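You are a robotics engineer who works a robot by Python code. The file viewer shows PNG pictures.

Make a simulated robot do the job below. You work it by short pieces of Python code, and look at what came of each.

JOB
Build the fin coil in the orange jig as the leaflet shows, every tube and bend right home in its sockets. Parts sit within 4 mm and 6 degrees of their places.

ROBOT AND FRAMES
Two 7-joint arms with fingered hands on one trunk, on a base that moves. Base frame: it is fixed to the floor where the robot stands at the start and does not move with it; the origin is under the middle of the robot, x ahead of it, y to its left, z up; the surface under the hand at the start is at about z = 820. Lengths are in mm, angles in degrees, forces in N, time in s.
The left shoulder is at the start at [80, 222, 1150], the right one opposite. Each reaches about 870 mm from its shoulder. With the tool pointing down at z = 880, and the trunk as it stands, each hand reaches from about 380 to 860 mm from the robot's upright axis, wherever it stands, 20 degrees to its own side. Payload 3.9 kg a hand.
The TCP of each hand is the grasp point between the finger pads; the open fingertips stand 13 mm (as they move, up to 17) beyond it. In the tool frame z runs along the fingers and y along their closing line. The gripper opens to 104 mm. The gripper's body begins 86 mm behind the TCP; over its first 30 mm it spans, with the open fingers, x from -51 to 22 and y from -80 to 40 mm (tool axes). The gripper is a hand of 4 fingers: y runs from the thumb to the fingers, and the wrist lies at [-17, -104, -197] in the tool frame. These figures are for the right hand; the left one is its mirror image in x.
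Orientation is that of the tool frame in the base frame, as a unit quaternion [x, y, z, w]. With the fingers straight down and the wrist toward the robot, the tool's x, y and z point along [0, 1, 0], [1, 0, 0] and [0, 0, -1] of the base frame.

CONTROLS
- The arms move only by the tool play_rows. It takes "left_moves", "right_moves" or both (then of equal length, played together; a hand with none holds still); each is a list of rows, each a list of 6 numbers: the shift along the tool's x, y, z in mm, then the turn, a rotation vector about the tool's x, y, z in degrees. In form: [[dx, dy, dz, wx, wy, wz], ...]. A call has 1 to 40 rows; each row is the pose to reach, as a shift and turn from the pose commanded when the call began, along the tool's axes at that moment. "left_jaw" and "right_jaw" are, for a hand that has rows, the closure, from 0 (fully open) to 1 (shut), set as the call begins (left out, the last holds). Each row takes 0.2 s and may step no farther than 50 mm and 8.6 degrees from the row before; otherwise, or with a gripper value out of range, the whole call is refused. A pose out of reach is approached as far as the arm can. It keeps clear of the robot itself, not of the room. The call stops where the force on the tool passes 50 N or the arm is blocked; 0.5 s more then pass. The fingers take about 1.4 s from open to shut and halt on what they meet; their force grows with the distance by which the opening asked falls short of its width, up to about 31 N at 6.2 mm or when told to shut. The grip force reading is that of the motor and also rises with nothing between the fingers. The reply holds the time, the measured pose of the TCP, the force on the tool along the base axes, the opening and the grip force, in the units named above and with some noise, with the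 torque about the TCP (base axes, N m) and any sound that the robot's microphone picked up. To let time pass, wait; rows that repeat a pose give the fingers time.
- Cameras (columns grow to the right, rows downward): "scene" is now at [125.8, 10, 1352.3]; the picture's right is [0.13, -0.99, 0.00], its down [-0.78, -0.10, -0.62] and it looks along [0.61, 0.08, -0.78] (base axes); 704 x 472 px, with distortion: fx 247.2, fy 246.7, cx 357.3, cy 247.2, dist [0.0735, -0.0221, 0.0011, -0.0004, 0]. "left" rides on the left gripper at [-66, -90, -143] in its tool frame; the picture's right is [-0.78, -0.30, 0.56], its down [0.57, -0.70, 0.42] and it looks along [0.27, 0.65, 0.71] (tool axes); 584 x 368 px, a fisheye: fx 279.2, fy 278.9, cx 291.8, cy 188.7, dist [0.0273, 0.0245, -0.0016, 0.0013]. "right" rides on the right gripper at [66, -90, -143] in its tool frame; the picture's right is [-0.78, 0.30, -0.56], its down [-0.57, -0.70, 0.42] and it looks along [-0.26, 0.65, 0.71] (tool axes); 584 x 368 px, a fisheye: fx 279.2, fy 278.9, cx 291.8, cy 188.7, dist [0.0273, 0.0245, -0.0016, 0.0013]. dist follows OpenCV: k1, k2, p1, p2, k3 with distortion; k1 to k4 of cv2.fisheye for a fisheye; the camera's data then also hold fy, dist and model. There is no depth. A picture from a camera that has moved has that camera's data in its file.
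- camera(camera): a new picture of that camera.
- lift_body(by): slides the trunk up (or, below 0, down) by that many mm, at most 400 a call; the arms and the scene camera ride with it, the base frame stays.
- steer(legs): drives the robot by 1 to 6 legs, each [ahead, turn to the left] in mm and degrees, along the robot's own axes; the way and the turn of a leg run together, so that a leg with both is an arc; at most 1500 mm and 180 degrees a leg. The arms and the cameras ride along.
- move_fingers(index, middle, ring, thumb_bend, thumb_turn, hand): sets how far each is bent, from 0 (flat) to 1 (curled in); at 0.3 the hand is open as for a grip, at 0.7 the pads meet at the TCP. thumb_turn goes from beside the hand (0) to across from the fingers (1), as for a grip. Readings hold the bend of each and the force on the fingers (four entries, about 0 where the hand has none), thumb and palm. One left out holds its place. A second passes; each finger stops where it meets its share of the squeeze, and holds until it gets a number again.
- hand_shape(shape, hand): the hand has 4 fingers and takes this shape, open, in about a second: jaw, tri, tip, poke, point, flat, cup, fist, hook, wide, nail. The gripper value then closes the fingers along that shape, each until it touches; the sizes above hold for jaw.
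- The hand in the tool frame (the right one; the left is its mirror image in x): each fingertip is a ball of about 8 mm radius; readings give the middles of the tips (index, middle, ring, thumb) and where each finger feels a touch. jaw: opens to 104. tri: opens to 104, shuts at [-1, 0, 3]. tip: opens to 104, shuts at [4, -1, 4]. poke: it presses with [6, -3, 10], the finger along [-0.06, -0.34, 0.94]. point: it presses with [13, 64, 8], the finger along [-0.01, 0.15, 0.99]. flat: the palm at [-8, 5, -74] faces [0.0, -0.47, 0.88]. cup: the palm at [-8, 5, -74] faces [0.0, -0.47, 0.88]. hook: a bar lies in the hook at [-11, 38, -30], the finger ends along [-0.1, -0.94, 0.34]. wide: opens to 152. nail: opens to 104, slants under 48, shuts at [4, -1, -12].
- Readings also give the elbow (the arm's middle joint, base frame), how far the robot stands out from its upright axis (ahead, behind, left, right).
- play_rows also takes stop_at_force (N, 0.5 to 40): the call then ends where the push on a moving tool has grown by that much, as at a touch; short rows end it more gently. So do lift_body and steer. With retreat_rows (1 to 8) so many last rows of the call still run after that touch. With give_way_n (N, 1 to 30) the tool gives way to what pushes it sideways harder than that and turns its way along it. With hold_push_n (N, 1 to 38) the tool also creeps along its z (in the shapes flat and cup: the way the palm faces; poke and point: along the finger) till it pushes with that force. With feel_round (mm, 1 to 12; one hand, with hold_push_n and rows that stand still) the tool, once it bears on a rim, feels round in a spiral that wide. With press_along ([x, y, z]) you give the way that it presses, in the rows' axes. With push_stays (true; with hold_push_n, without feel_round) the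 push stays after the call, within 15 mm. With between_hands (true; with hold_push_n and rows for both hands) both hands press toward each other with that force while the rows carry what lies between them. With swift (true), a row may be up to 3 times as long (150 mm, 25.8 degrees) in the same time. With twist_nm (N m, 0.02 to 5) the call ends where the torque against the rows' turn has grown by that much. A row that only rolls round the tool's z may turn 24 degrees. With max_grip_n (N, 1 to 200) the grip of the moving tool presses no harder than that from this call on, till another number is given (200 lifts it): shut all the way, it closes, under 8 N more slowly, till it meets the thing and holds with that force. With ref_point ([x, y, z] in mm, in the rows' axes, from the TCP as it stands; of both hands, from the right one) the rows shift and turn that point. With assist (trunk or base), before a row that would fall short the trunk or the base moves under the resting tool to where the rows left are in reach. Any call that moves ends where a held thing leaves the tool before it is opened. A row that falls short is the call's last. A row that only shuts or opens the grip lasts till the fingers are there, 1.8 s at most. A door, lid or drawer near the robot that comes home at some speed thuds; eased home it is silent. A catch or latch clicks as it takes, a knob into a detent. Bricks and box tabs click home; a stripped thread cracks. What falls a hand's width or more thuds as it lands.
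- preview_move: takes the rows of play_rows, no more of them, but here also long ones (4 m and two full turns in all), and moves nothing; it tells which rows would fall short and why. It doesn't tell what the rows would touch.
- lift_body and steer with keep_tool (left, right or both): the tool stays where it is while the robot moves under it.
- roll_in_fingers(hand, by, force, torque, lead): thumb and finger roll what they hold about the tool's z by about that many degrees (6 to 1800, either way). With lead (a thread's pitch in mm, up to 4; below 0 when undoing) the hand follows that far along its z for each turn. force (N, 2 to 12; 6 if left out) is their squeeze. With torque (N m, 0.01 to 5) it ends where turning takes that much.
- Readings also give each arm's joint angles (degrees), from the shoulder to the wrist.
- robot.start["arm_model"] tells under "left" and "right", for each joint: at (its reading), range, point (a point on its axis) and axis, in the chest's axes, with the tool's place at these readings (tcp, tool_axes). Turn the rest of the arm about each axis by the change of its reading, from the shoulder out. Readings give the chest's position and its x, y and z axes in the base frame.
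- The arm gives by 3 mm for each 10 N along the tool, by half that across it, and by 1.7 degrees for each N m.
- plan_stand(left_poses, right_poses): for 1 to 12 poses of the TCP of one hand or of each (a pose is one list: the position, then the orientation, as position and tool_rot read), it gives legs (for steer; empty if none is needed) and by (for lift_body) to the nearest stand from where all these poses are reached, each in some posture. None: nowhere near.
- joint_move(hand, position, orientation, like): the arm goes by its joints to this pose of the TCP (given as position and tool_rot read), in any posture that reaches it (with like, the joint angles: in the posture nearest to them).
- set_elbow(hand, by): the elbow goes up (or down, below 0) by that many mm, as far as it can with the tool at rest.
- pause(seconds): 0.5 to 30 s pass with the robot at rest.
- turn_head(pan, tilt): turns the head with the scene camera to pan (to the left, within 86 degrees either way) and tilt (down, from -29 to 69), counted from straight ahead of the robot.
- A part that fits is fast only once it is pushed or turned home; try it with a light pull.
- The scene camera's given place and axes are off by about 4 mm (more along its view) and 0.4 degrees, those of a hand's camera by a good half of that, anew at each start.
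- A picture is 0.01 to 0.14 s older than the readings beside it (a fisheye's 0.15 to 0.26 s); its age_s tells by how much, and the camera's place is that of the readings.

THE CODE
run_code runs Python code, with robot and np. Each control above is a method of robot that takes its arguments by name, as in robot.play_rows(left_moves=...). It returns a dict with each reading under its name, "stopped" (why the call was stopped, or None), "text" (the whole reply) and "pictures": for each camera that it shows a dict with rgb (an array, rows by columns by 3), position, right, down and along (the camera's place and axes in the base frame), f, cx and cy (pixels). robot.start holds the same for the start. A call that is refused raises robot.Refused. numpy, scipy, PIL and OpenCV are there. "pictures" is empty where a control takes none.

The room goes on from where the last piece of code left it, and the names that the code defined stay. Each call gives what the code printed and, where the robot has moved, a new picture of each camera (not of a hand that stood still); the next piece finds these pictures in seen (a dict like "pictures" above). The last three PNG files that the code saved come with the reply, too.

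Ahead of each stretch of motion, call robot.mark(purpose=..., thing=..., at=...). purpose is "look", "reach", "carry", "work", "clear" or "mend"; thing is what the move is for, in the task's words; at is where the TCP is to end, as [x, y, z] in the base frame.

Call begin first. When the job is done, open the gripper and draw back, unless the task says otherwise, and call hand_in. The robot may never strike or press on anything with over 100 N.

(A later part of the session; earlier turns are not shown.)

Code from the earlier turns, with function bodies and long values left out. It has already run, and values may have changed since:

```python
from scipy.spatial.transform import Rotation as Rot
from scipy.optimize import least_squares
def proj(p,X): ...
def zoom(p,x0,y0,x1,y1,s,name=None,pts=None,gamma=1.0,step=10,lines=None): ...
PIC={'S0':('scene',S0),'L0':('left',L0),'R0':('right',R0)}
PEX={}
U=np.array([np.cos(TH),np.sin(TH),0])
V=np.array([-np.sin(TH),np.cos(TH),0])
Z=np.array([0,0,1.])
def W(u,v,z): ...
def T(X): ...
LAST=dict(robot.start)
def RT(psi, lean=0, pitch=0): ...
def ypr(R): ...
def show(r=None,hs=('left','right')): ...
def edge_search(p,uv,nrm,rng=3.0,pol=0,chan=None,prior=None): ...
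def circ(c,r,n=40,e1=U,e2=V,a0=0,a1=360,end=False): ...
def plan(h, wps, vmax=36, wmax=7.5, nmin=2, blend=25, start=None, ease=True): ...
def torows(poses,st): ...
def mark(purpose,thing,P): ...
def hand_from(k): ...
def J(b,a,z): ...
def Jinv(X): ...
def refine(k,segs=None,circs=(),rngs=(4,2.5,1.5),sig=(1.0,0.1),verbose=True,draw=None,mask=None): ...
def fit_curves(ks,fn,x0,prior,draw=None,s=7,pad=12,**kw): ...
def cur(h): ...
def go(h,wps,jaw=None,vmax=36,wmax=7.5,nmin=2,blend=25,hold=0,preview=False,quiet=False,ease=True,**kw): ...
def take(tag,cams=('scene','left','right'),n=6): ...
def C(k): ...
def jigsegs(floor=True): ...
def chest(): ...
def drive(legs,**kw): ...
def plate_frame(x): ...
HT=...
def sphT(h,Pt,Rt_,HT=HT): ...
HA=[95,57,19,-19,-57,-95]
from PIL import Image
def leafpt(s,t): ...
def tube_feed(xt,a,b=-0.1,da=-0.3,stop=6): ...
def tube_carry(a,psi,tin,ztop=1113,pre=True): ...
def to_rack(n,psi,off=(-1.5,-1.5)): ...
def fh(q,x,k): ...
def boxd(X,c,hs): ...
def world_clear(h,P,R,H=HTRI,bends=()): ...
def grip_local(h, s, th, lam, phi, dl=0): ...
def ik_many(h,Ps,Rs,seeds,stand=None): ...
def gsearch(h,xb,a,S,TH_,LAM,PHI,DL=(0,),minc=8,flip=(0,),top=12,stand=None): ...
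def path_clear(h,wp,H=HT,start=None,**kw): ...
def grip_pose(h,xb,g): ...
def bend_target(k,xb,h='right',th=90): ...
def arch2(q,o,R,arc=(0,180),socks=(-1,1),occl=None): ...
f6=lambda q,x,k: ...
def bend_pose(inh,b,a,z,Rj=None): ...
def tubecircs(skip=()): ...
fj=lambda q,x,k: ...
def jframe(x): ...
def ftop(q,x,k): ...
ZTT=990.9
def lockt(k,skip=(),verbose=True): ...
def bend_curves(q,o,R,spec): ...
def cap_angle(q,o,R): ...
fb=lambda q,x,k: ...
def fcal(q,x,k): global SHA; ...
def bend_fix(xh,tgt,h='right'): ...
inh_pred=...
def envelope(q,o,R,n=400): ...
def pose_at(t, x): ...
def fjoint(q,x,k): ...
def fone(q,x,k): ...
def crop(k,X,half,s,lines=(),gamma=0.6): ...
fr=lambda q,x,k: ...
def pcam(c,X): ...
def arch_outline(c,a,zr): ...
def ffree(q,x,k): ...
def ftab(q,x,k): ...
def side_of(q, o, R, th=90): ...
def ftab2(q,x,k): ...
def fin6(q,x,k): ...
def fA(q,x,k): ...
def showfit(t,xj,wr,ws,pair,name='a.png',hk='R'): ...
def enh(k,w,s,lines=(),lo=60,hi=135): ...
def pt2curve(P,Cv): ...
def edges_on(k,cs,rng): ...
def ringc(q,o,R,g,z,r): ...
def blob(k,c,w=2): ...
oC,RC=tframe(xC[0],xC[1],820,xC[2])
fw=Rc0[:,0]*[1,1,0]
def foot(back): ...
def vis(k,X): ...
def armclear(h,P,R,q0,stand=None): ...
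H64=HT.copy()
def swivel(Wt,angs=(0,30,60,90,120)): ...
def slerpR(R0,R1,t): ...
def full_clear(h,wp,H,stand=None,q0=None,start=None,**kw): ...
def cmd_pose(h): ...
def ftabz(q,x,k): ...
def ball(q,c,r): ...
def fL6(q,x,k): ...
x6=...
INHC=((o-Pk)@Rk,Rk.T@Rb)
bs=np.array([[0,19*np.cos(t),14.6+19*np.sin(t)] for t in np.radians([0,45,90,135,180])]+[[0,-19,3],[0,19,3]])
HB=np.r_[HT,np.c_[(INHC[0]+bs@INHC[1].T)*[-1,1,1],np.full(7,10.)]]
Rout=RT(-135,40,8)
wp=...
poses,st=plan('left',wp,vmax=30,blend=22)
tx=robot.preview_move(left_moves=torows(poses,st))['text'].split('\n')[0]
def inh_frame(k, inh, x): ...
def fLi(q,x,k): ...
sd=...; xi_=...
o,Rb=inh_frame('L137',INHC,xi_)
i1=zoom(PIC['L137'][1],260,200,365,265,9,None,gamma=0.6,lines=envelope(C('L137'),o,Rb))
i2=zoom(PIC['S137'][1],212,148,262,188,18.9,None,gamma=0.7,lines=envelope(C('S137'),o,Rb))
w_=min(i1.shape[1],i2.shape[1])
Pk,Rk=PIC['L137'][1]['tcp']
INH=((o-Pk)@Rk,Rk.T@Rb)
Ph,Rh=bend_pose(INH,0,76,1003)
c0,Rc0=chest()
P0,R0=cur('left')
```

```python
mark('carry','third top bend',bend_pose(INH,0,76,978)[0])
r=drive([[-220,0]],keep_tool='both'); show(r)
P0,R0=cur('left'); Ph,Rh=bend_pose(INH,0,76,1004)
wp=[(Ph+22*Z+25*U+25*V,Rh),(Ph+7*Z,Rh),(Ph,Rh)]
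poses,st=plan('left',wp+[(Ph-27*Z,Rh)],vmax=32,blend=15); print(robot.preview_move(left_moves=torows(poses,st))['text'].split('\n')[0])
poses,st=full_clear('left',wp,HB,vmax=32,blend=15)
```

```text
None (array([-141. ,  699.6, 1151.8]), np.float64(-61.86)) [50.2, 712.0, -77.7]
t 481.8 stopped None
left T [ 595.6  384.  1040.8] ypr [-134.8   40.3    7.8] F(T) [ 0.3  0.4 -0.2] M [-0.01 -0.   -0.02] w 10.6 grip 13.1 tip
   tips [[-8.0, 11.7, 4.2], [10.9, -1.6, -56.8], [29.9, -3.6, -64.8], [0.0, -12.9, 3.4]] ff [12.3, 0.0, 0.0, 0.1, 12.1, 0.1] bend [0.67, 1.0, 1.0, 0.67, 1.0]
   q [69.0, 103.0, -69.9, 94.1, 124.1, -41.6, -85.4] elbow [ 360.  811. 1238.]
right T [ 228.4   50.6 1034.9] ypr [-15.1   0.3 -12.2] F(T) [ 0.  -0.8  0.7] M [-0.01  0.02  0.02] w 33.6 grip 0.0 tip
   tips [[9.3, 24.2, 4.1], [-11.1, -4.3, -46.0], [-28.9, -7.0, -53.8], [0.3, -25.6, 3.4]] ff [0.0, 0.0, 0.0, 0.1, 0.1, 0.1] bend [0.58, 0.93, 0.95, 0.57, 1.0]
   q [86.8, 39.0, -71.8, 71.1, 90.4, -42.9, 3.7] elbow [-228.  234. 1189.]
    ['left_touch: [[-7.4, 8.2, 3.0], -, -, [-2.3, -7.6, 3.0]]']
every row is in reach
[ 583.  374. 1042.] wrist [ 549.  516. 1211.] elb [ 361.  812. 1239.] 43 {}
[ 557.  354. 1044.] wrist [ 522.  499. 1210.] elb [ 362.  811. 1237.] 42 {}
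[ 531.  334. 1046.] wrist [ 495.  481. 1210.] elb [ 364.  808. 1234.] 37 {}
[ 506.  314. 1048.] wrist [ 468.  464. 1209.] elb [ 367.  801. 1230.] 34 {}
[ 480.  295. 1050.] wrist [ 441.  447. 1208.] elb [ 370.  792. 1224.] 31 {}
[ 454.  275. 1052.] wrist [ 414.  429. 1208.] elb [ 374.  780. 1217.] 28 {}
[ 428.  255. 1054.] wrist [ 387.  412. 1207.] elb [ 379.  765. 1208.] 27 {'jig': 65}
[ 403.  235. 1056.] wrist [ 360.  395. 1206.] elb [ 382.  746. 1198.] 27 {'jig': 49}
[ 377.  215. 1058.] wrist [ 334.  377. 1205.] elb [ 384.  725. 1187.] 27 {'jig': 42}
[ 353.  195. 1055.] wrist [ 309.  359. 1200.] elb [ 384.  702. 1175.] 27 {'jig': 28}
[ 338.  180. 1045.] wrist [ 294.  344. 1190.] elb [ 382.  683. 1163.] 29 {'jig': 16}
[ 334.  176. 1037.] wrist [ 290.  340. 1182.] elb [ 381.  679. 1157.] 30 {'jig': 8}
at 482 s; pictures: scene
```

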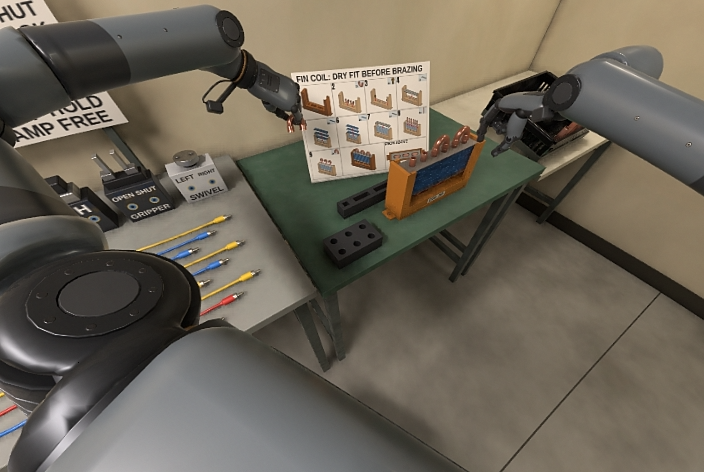

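```python
take(138,('scene','right'),n=8); PEX['R138']=np.zeros(6); refine('R138',segs=jigsegs(False),rngs=(5,3,1.5),sig=(3,0.1)); Pv,Rv=hand_from('R138'); off=Jinv(Pv)-Jinv(PIC['R138'][1]['tcp'][0]); print('vision-reading',off.round(1))
Ps,Rs=bend_pose(INH,0,76,977); X,rr_=sphT('left',T(Ps),np.stack([U,V,Z],1).T@Rs,H64); Xj=np.array([Jinv(W(*x)) for x in X])
print('posts',(boxd(Xj,np.array([0,0,898.4]),np.array([36,140,78.4]))-rr_).min().round(),'mid bend',(boxd(Xj,np.array([0,0,998]),np.array([9,28,22]))-rr_).min().round())
if np.linalg.norm(off)<4:
    r=go('left',wp,vmax=32,blend=15,hold=3)
    take(139,('scene','left','right'),n=16)
    for k in ('R139','L139'): lockt(k,tuple(HA))
    x0=inh_pred('L139',INH); print('pred',x0.round(2))
    i1=zoom(PIC['L139'][1],255,185,385,285,9,None,gamma=0.7,lines=envelope(C('L139'),*jframe(x0))+[proj(C('L139'),circ(J(0.1,a,ZTT),7.92,40)) for a in (95,57)])
    u=proj(C('R139'),J(0,76,1010))[0].astype(int); i2=zoom(PIC['R139'][1],u[0]-55,u[1]-40,u[0]+55,u[1]+45,10.6,None,gamma=0.7,lines=envelope(C('R139'),*jframe(x0))+[proj(C('R139'),circ(J(0.1,a,ZTT),7.92,40)) for a in (95,57)])
    Image.fromarray(i1).save('a.png'); Image.fromarray(i2).save('b.png')
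```

```text
R138 ex [ 3.25  2.75 -9.34 -0.06  0.01 -0.01] inl 66 / 85 med 0.17
vision-reading [-8.7  0.5  5.6]
posts 12.0 mid bend 42.0
at 482 s; pictures: none, as the robot has not moved
```

```python
for k in ('R138','S138'):
    for sig,rn in (((1.5,0.1),(3,2,1.3)),((4,0.2),(3,2,1.3))):
        PEX[k]=np.zeros(6); refine(k,segs=jigsegs(False),circs=[(J(0.1,a,ZTT),6.75) for a in (95,57)],rngs=rn,sig=sig)
PEX['R138']=np.zeros(6)
ims=[zoom(PIC[k][1],50,70,340,290,4.2,None,gamma=0.7,step=50,lines=[proj(C(k),np.linspace(A,B,8)) for A,B in jigsegs(False)]+[proj(C(k),circ(J(0.1,a,ZTT),7.92,40)) for a in (95,57)]) for k in ('R132','R138')]
Image.fromarray(np.vstack([i[:820] for i in ims])).save('a.png')
```

```text
R138 ex [-1.68  0.02 -2.42 -0.03 -0.06 -0.  ] inl 83 / 102 med 0.16
R138 ex [-1.73 -0.16 -2.59 -0.09 -0.04 -0.  ] inl 86 / 102 med 0.17
S138 ex [ 0.29  0.84  0.07 -0.03  0.03  0.01] inl 42 / 55 med 0.24
S138 ex [ 0.13  1.32  0.08 -0.    0.05  0.01] inl 41 / 56 med 0.26
at 482 s; pictures: a.png
```

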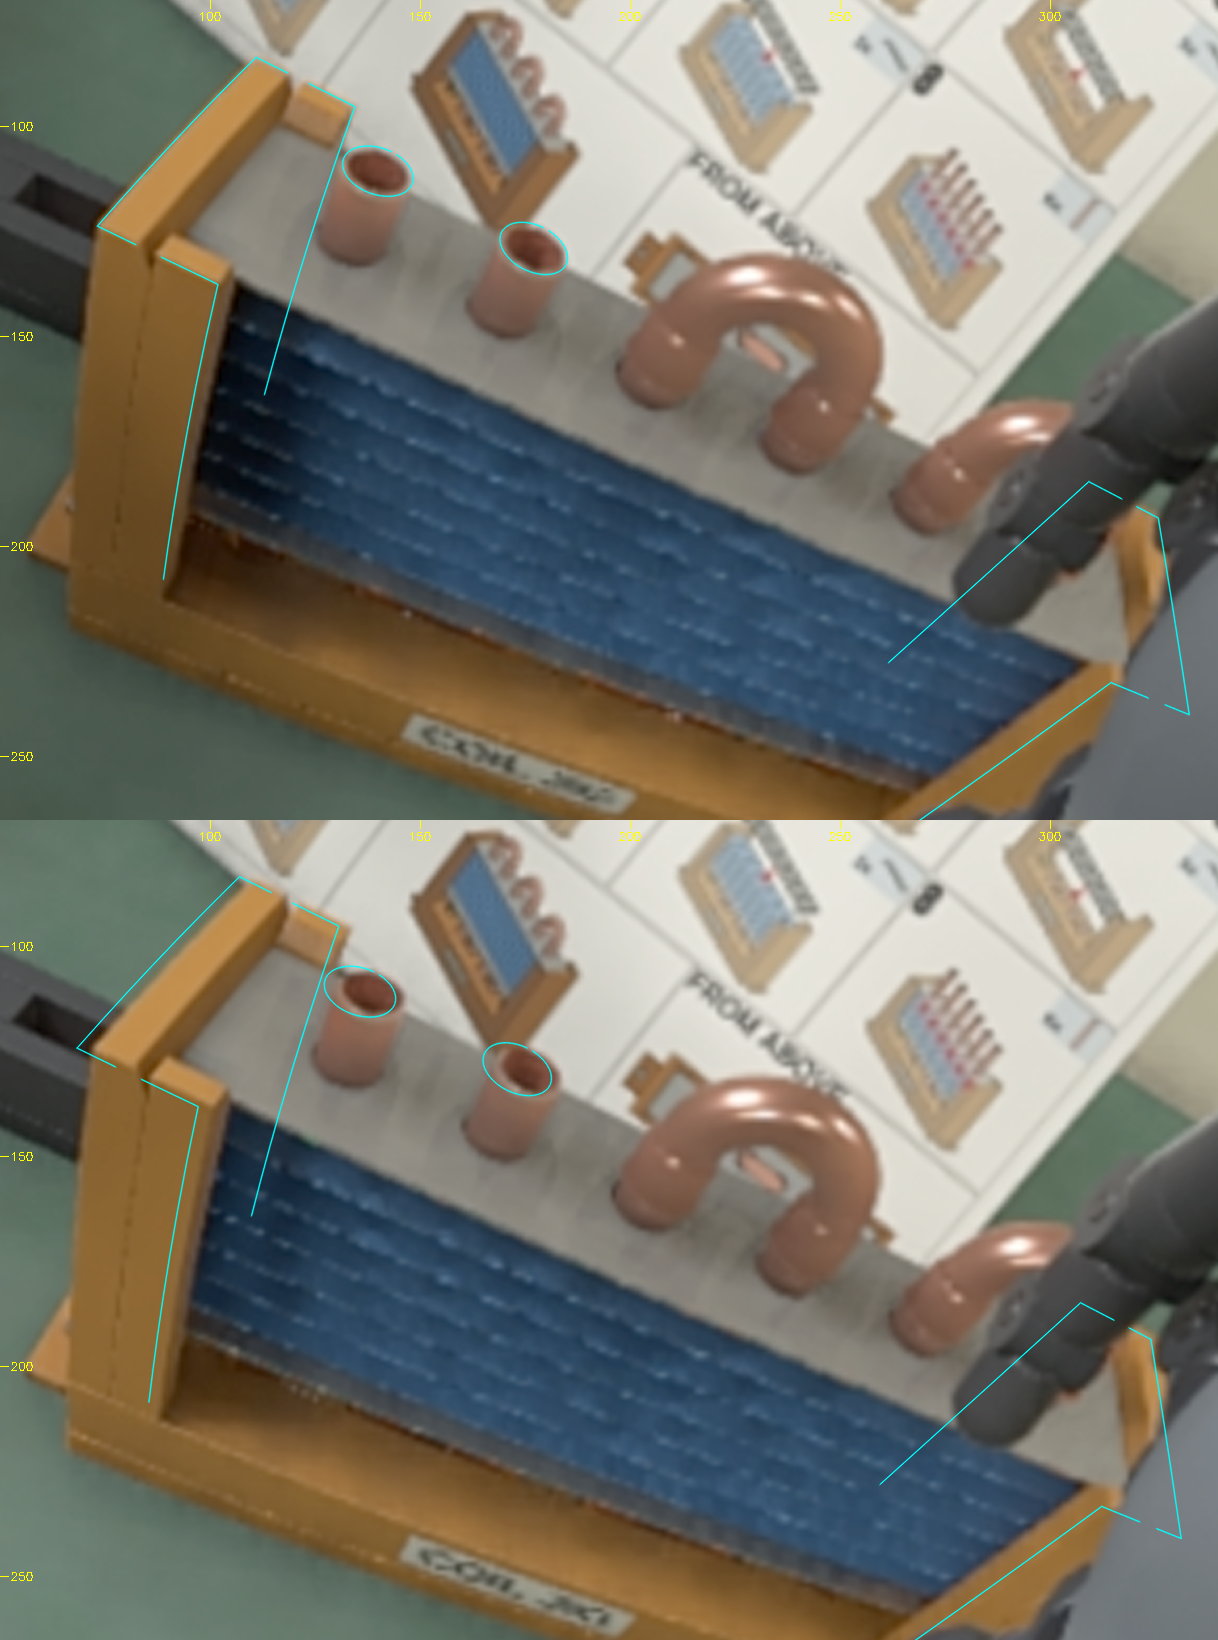

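```python
mark('carry','third top bend',bend_pose(INH,0,76,978)[0])
r=go('left',wp,vmax=32,blend=15,hold=3)
take(139,('scene','left','right'),n=16)
def lockR(k):
    PEX[k]=np.zeros(6); refine(k,segs=jigsegs(False),circs=[(J(0.1,a,ZTT),6.75) for a in (95,57)],rngs=(3,2,1.3),sig=(1.5,0.1))
lockR('R139'); lockt('L139',tuple(HA))
x0=inh_pred('L139',INH); print('pred',x0.round(2))
def show2(t,x,extra=True):
    kl,kr='L%d'%t,'R%d'%t; tb=lambda k:[proj(C(k),circ(J(0.1,a,ZTT),7.92,40)) for a in (95,57)]*extra+[proj(C(k),np.linspace(A,B,8)) for A,B in jigsegs(False)]
    zoom(PIC[kl][1],255,185,395,295,9,'a.png',gamma=0.7,lines=envelope(C(kl),*jframe(x))+tb(kl))
    u=proj(C(kr),J(0,76,1005))[0].astype(int); zoom(PIC[kr][1],u[0]-55,u[1]-42,u[0]+55,u[1]+45,11,'b.png',gamma=0.7,lines=envelope(C(kr),*jframe(x))+tb(kr))
show2(139,x0)
```

```text
t 484.8 stopped None
left T [ 333.3  176.2 1037.4] ypr [-153.7   53.    19.4] F(T) [-1.4 -0.4 -0.9] M [0.03 0.02 0.02] w 10.3 grip 12.9 tip
   tips [[-8.0, 11.7, 4.2], [10.9, -1.6, -56.8], [29.9, -3.6, -64.8], [0.0, -12.9, 3.4]] ff [11.6, 0.0, 0.1, 0.1, 11.4, 0.1] bend [0.68, 1.0, 1.0, 0.67, 1.0]
   q [71.4, 74.3, -71.4, 114.7, 49.7, -40.0, -22.9] elbow [ 378.  682. 1185.]
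    ['left_mean force: [0.0, 0.13, -0.62]', 'left_touch: [[-7.5, 7.8, 3.1], -, -, [-2.0, -7.5, 2.6]]', 'right_mean force: [-0.2, -0.07, 0.21]', "left joints allow a turn about the tool's z of: [140.0, -200.0]"]
R139 ex [-1.51  0.22 -1.43 -0.01 -0.05 -0.01] inl 81 / 102 med 0.18
L139 ex [ 1.49  1.31 -1.04 -0.03  0.04  0.  ] inl 55 / 65 med 0.26
pred [   1.44   77.66 1003.33    0.19    0.12    0.21]
at 485 s; pictures: scene, left, a.png, b.png
```

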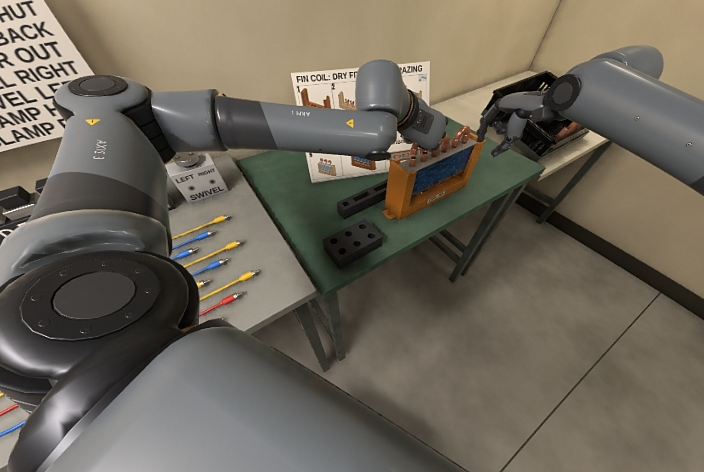

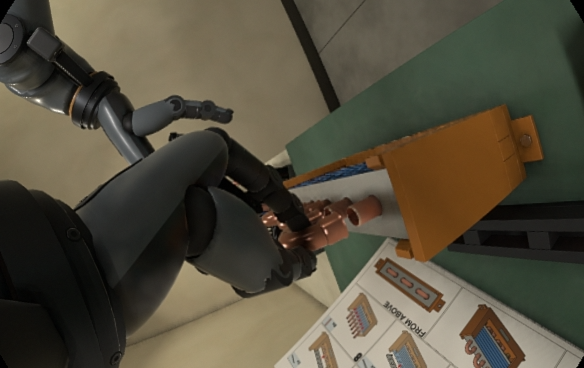

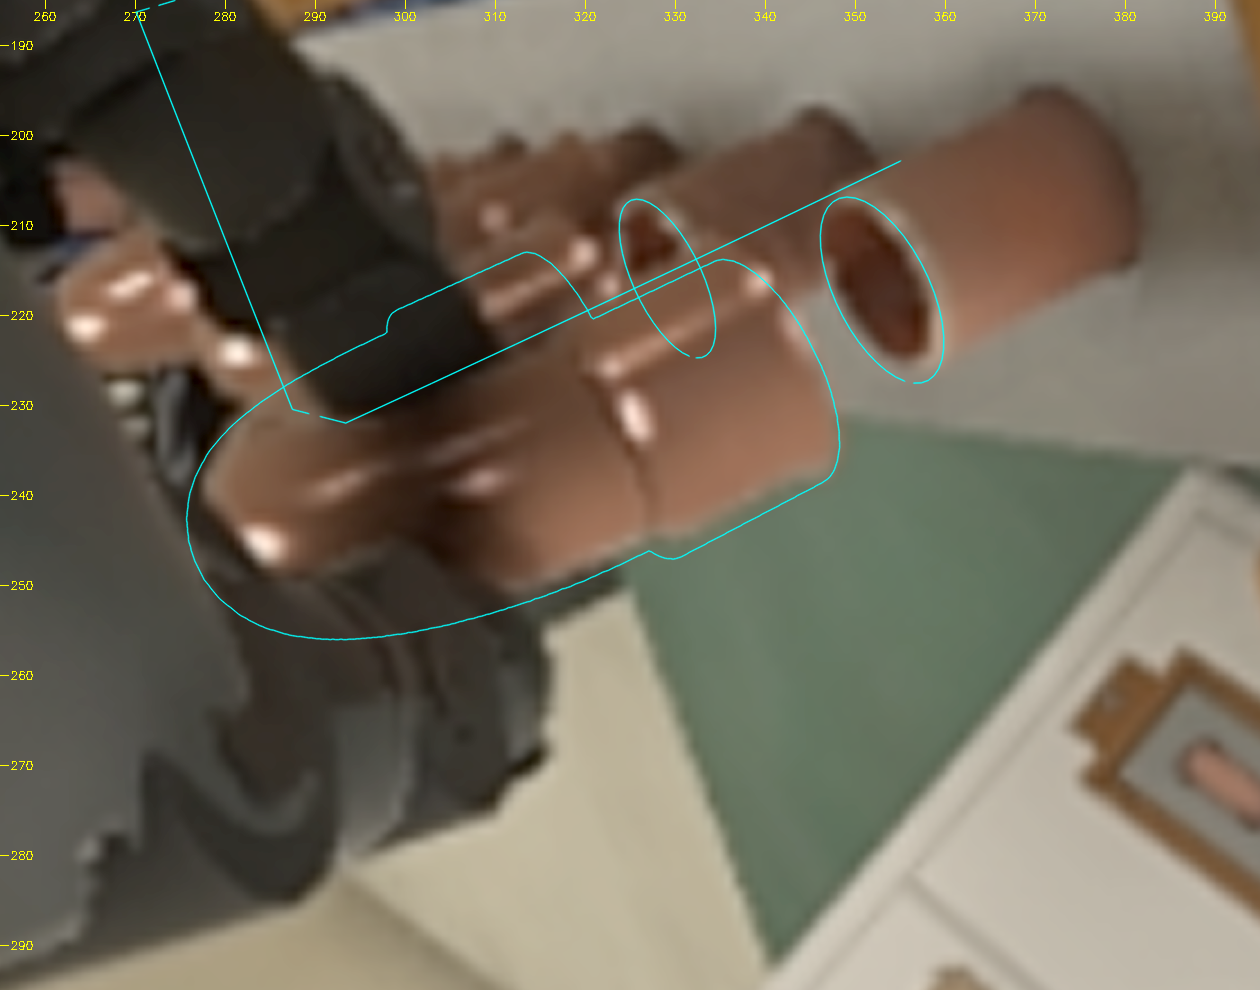

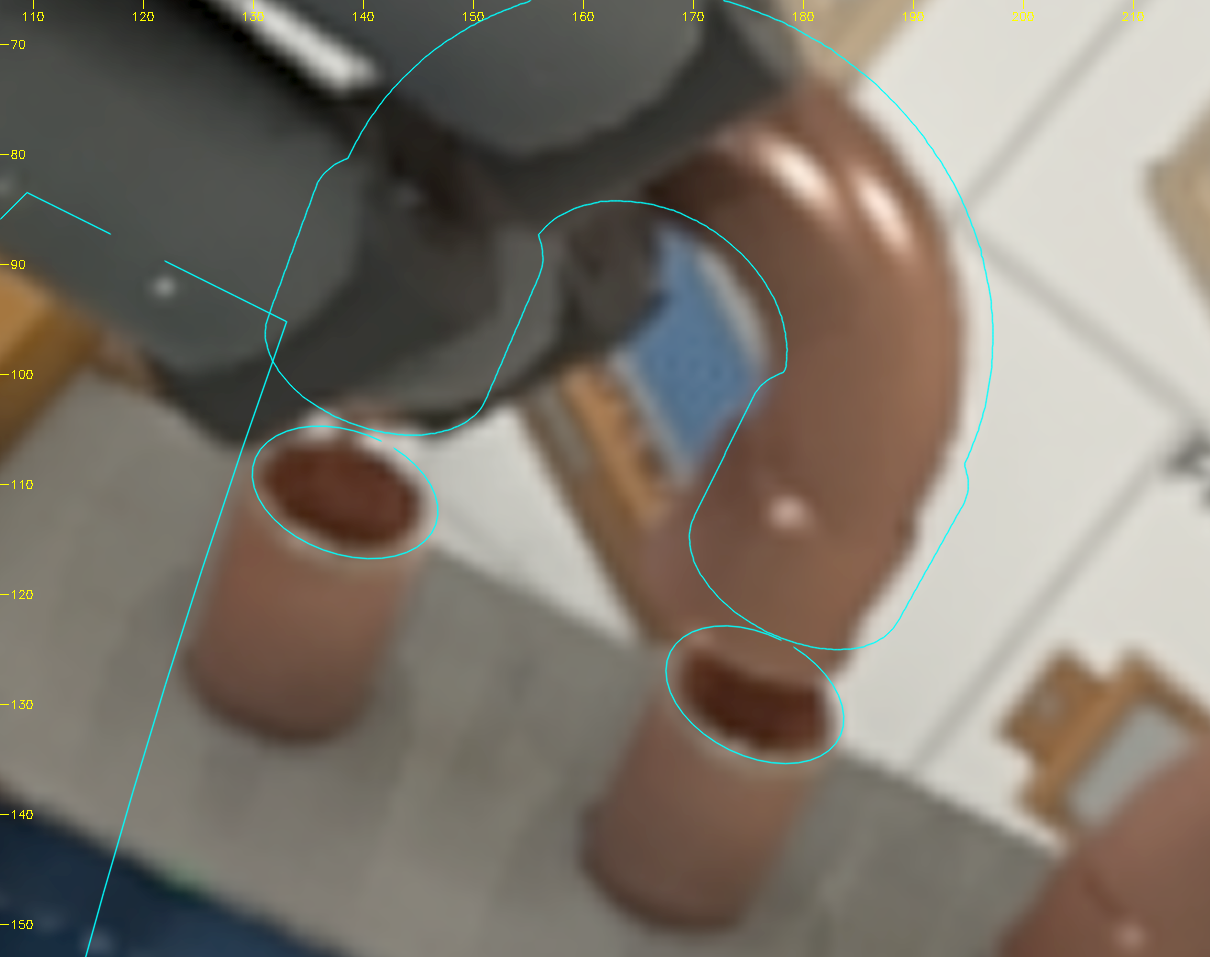

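```python
def lockL(k):
    PEX[k]=np.zeros(6); refine(k,segs=jigsegs(False),rngs=(3,2,1.3),sig=(1.5,0.1),verbose=False)
    refine(k,segs=jigsegs(False)+[(J(-36,140,975),J(-36,140,825)),(J(36,140,975),J(36,140,825))],circs=[(J(-0.2,95,ZTT),6.75)]*3,rngs=(1.5,1.1),sig=(1.5,0.1))
lockL('L139')
def fC(q,x,k):
    o,R=jframe(x)
    if k[0]=='L':
        u_=side_of(q,o,R,10); sp=[('arch',1-u_,0,25),('sock',1,1-u_,1,10),('sock',1,u_,1,10),('ring',1,0,9.8,-75,75),('cap',cap_angle(q,o,R),-20,20)]
    else: sp=[('arch',0,120,180),('arch',1,125,180),('sock',-1,0,1,10),('sock',-1,1,1,10),('ring',-1,0,9.8,-70,70)]
    return bend_curves(q,o,R,sp)
res=[]
for xi in ([0,80.5,1002.5,0,0,4],[0.5,80,1002,2,0,6],[-0.5,81,1003,-2,1,3]):
    xj,sd=fit_curves(['L139','R139'],fC,xi,[2,2,2,4,4,4],rngs=(2.5,1.6,1.1)); print(xj.round(2),sd.round(2)); res.append(xj)
xj=np.median(res,0); show2(139,xj)
```

```text
L139 ex [ 1.5   1.55 -1.54  0.01  0.05  0.03] inl 106 / 121 med 0.18
[  -0.8    79.97 1002.33   -0.69    2.88    5.1 ] [0.67 0.32 0.55 1.81 1.58 1.34]
[   0.3    80.31 1001.41    2.02    1.68    7.39] [0.55 0.31 0.4  1.4  1.68 1.05]
[  -1.33   79.88 1002.75   -2.2     3.12    4.08] [0.67 0.32 0.58 1.98 1.43 1.42]
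at 485 s; pictures: a.png, b.png
```

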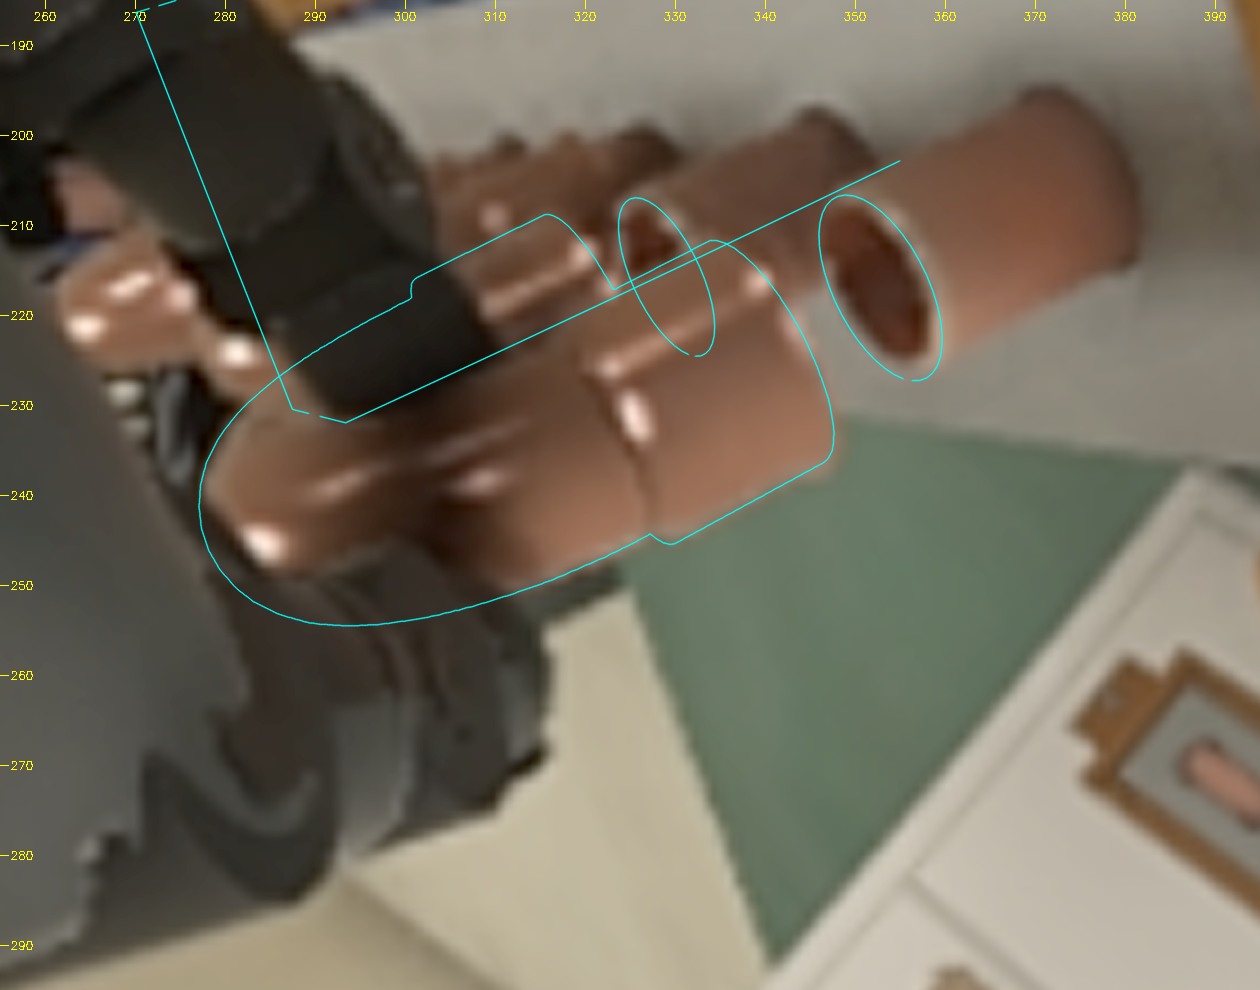

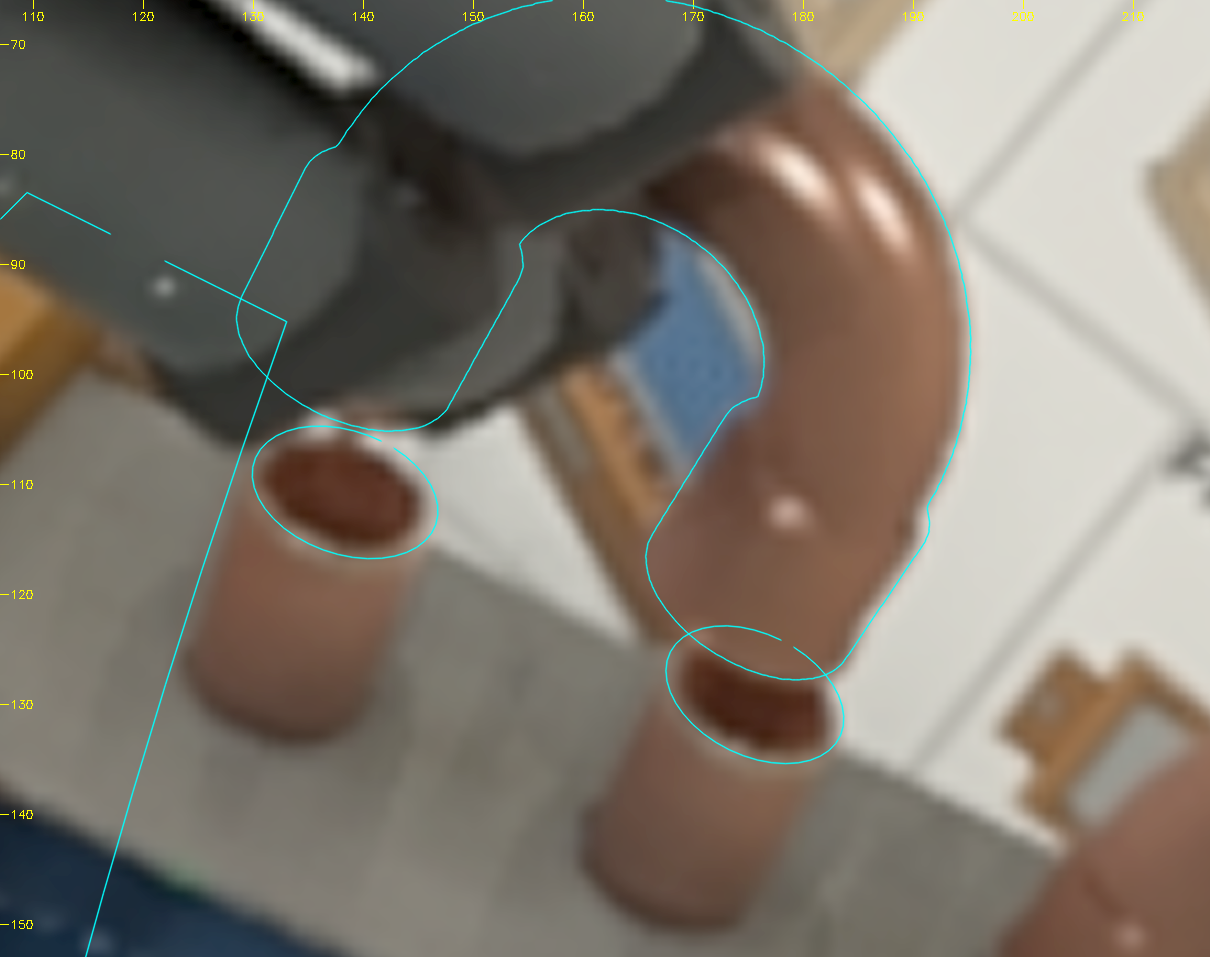

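```python
def fit_last(t,xi,hls,prior=(2,2,2,4,4,4)):
    kl,kr='L%d'%t,'R%d'%t; qs={k:C(k) for k in (kl,kr)}; hl=[blob(kl,c,1) for c in hls]; x=np.r_[xi,0.,1.0]; x00=x.copy()
    o,R=jframe(xi); angs=np.linspace(0,2*np.pi,181); uv=proj(qs[kl],o+19*R[:,1]+1.0*R[:,2]+9.5*(np.cos(angs)[:,None]*R[:,0]+np.sin(angs)[:,None]*R[:,1])); dd=np.linalg.norm(uv-hl[0],axis=1)+50*(np.sin(angs)<-0.2); x[6]=x00[6]=angs[dd.argmin()]
    for rng in (2.0,1.4,1.1):
        D=[]
        for k,q in qs.items():
            Q=[];N=[];Wt=[]
            for c in fC(q,x[:6],k):
                uv=proj(q,c); tg=np.gradient(uv,axis=0); n=np.stack([tg[:,1],-tg[:,0]],1); n/=np.linalg.norm(n,axis=1)[:,None]; t_,st_,ok=edge_search(q,uv,n,rng); Q.append(uv+t_[:,None]*n); N.append(n); Wt.append(ok*np.clip(st_/8,0,1))
            D.append((k,q,np.concatenate(Q),np.concatenate(N),np.concatenate(Wt)))
        def f(y):
            o,R=jframe(y[:6]); e=[((proj(q,np.concatenate(fC(q,y[:6],k)))-Q)*N).sum(1)*Wt/0.5 for k,q,Q,N,Wt in D]
            hp=[proj(qs[kl],o+g*19*R[:,1]+y[7]*R[:,2]+9.5*(np.cos(y[6])*R[:,0]+np.sin(y[6])*R[:,1]))[0] for g in (1,-1)]
            return np.concatenate(e+[(hp[0]-hl[0])/0.3,(hp[1]-hl[1])/0.3,(y-x00)/np.r_[prior,0.4,1.0]])
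        so=least_squares(f,x,loss='soft_l1'); x=so.x
    print(x.round(2),np.sqrt(np.diag(np.linalg.inv(so.jac.T@so.jac))).round(2),round(so.cost,1),np.round(hl,1).tolist()); return x[:6]
res=[fit_last(139,np.array(xi,float),((339.3,216.2),(319.7,213.2))) for xi in ([-0.8,80,1002.3,-0.7,2.9,5.1],[0.3,80.3,1001.4,2,1.7,7.4],[-1.3,79.9,1002.7,-2.2,3.1,4.1])]
xj=np.median(res,0); show2(139,xj,False)
```

```text
[  -0.7    79.97 1002.16   -0.17    3.16    5.34    2.33    0.72] [0.26 0.15 0.19 0.47 0.94 0.37 0.03 0.22] 9.9 [[339.5, 216.3], [319.7, 213.3]]
[  -0.55   80.01 1002.03    0.03    3.11    5.5     2.34    0.8 ] [0.26 0.15 0.2  0.49 0.93 0.41 0.03 0.23] 7.8 [[339.5, 216.3], [319.7, 213.3]]
[  -0.76   79.98 1002.2    -0.2     3.25    5.28    2.32    0.71] [0.25 0.15 0.18 0.47 0.94 0.36 0.03 0.22] 10.8 [[339.5, 216.3], [319.7, 213.3]]
at 485 s; pictures: a.png, b.png
```

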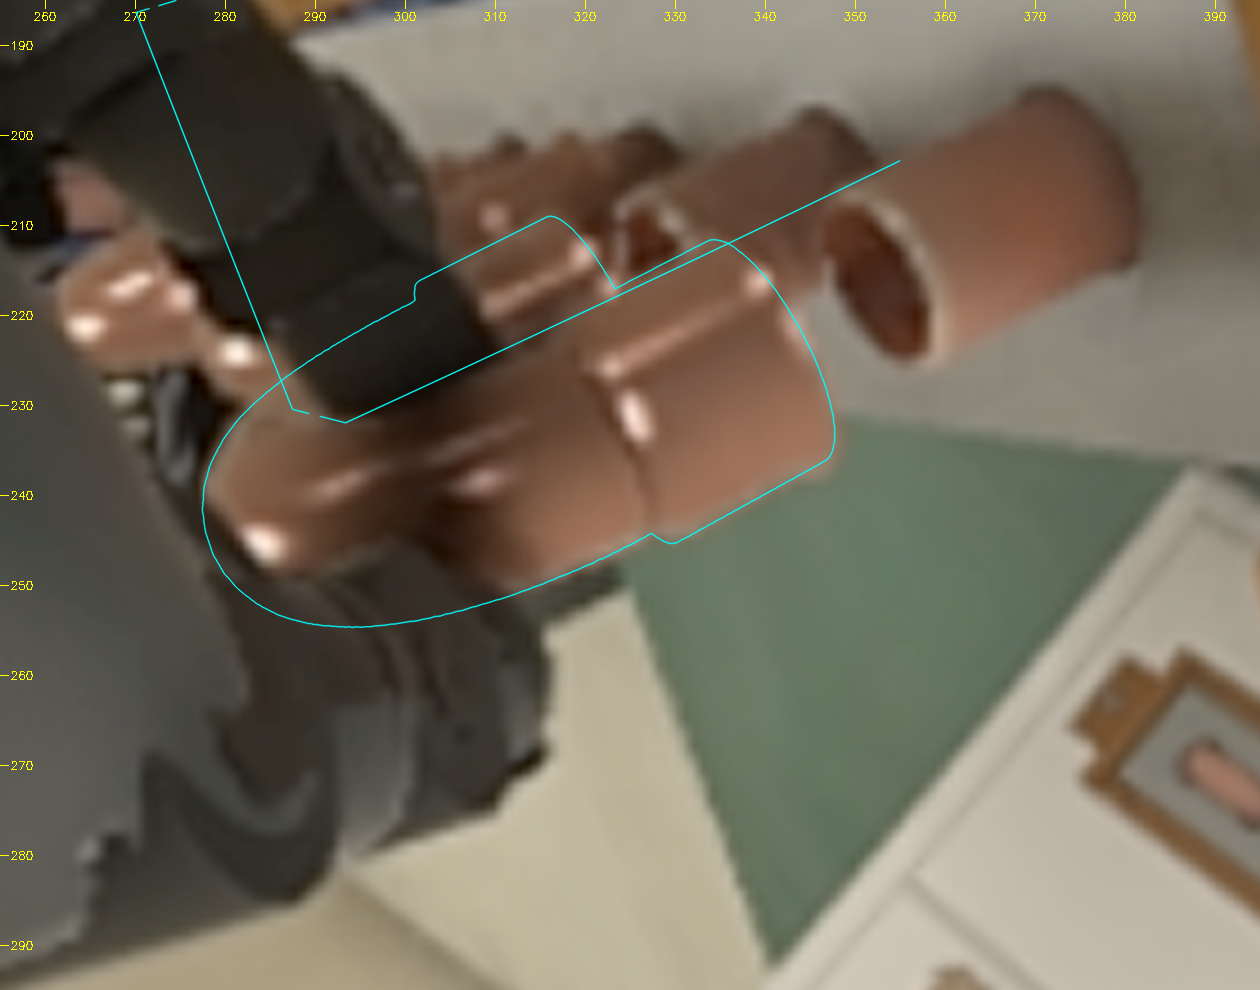

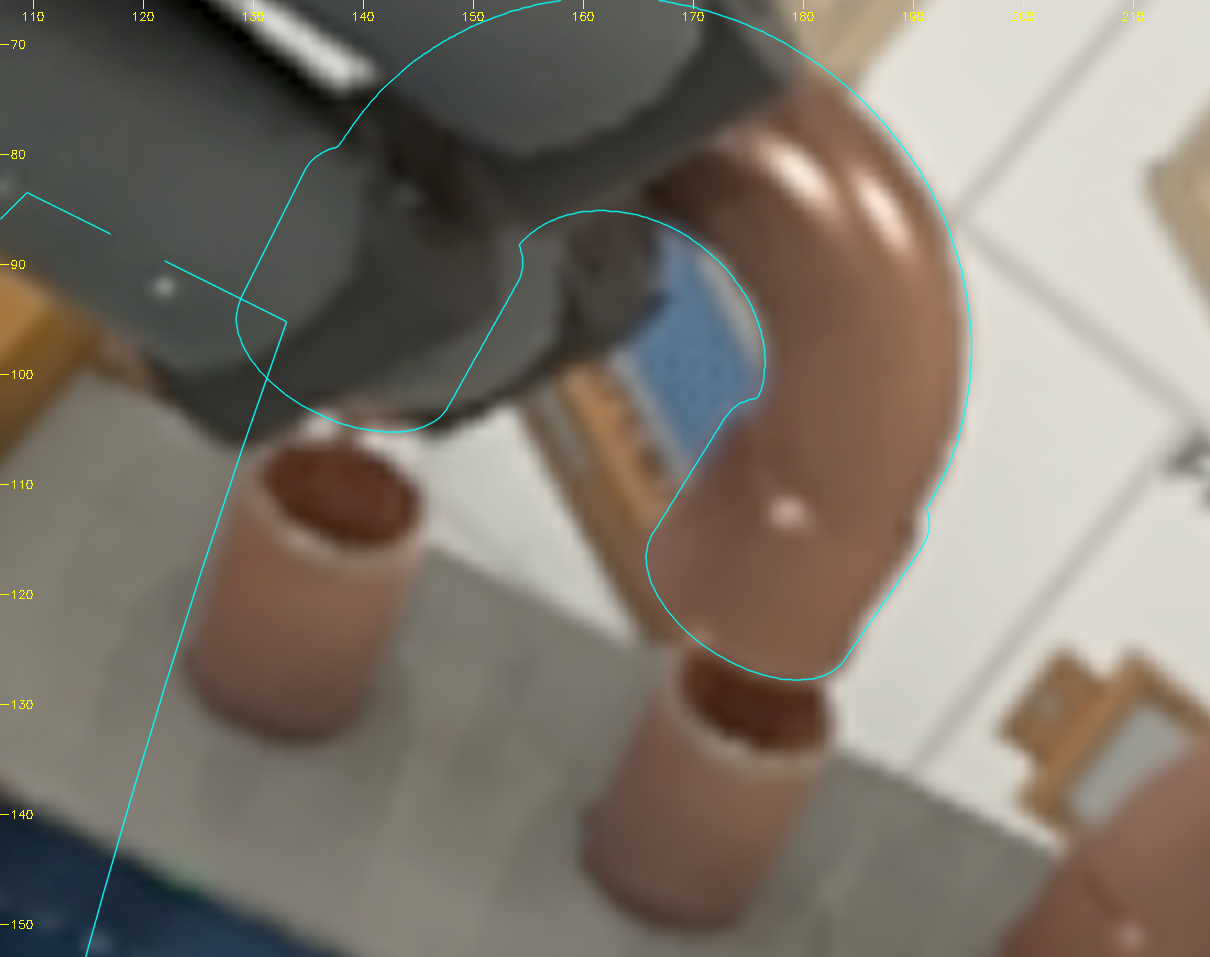

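```python
Pf,Rf=bend_fix(xj,[0.0,76,994.8,0,0,0],h='left'); print(T(Pf),ypr(Rf))
def post_clear(P,R,Hm):
    X,rr_=sphT('left',T(P),np.stack([U,V,Z],1).T@R,Hm); Xj=np.array([Jinv(W(*x)) for x in X])
    d=np.minimum(boxd(Xj,np.array([0,126,898.4]),np.array([36,14,78.4])),boxd(Xj,np.array([0,0,895]),np.array([30,130,75.7])))-rr_; return d.min().round(),int(d.argmin())
Hc=HT.copy(); Hc[0,1]-=9; Hc[1,1]-=7; Hc[2,1]-=4; Hc[17,1]+=7; Hc[18,1]+=5
print('shut',post_clear(Pf-17*Z,Rf,Hc),'open',post_clear(Pf-17*Z,Rf,HT))
Pv,Rv=hand_from('L139'); o,Rb=jframe(xj); INH=((o-Pv)@Rv,Rv.T@Rb)
wp=[(Pf+3*Z,Rf),(Pf,Rf)]
poses,st=plan('left',wp+[(Pf-18*Z,Rf)],vmax=6,wmax=4); tx=robot.preview_move(left_moves=torows(poses,st))['text']; print(tx.split('\n')[0])
if 'every row' in tx:
    r=go('left',wp,vmax=6,wmax=4,blend=2,hold=2)
    take(140,('left','right'),n=20); lockR('R140'); lockL('L140')
    x0=inh_pred('L140',INH); print('pred',x0.round(2)); show2(140,x0,False)
```

```text
[ 332.38  175.37 1028.69] [-154.22   59.37   20.25]
shut (np.float64(22.0), 0) open (np.float64(21.0), 0)
every row is in reach
t 486.1 stopped None
left T [ 331.9  175.9 1029.1] ypr [-154.7   59.4   20.4] F(T) [ 0.2 -0.4 -0.9] M [0.01 0.01 0.01] w 11.8 grip 13.1 tip
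   tips [[-8.0, 11.7, 4.2], [10.9, -1.6, -56.8], [29.9, -3.6, -64.8], [0.0, -11.6, 1.8]] ff [11.5, 0.0, 0.0, 0.0, 11.2, 0.0] bend [0.68, 1.0, 1.0, 0.66, 1.0]
   q [65.2, 74.0, -70.8, 115.9, 32.5, -37.0, -14.2] elbow [ 382.  684. 1169.]
    ['left_mean force: [-0.11, -0.24, -0.49]', 'left_touch: [[-6.7, 7.3, 2.6], -, -, [-2.4, -6.8, 2.8]]', 'right_mean force: [-0.16, 0.21, 0.05]', "left joints allow a turn about the tool's z of: [220.0, -210.0]"]
R140 ex [-1.32  0.59 -1.08 -0.02 -0.07  0.06] inl 74 / 98 med 0.26
L140 ex [ 0.37 -0.55 -1.52 -0.01  0.03 -0.  ] inl 53 / 80 med 0.28
pred [ -2.55  76.51 995.41  -0.43  -0.15  -0.15]
at 486 s; pictures: scene, left, a.png, b.png
```

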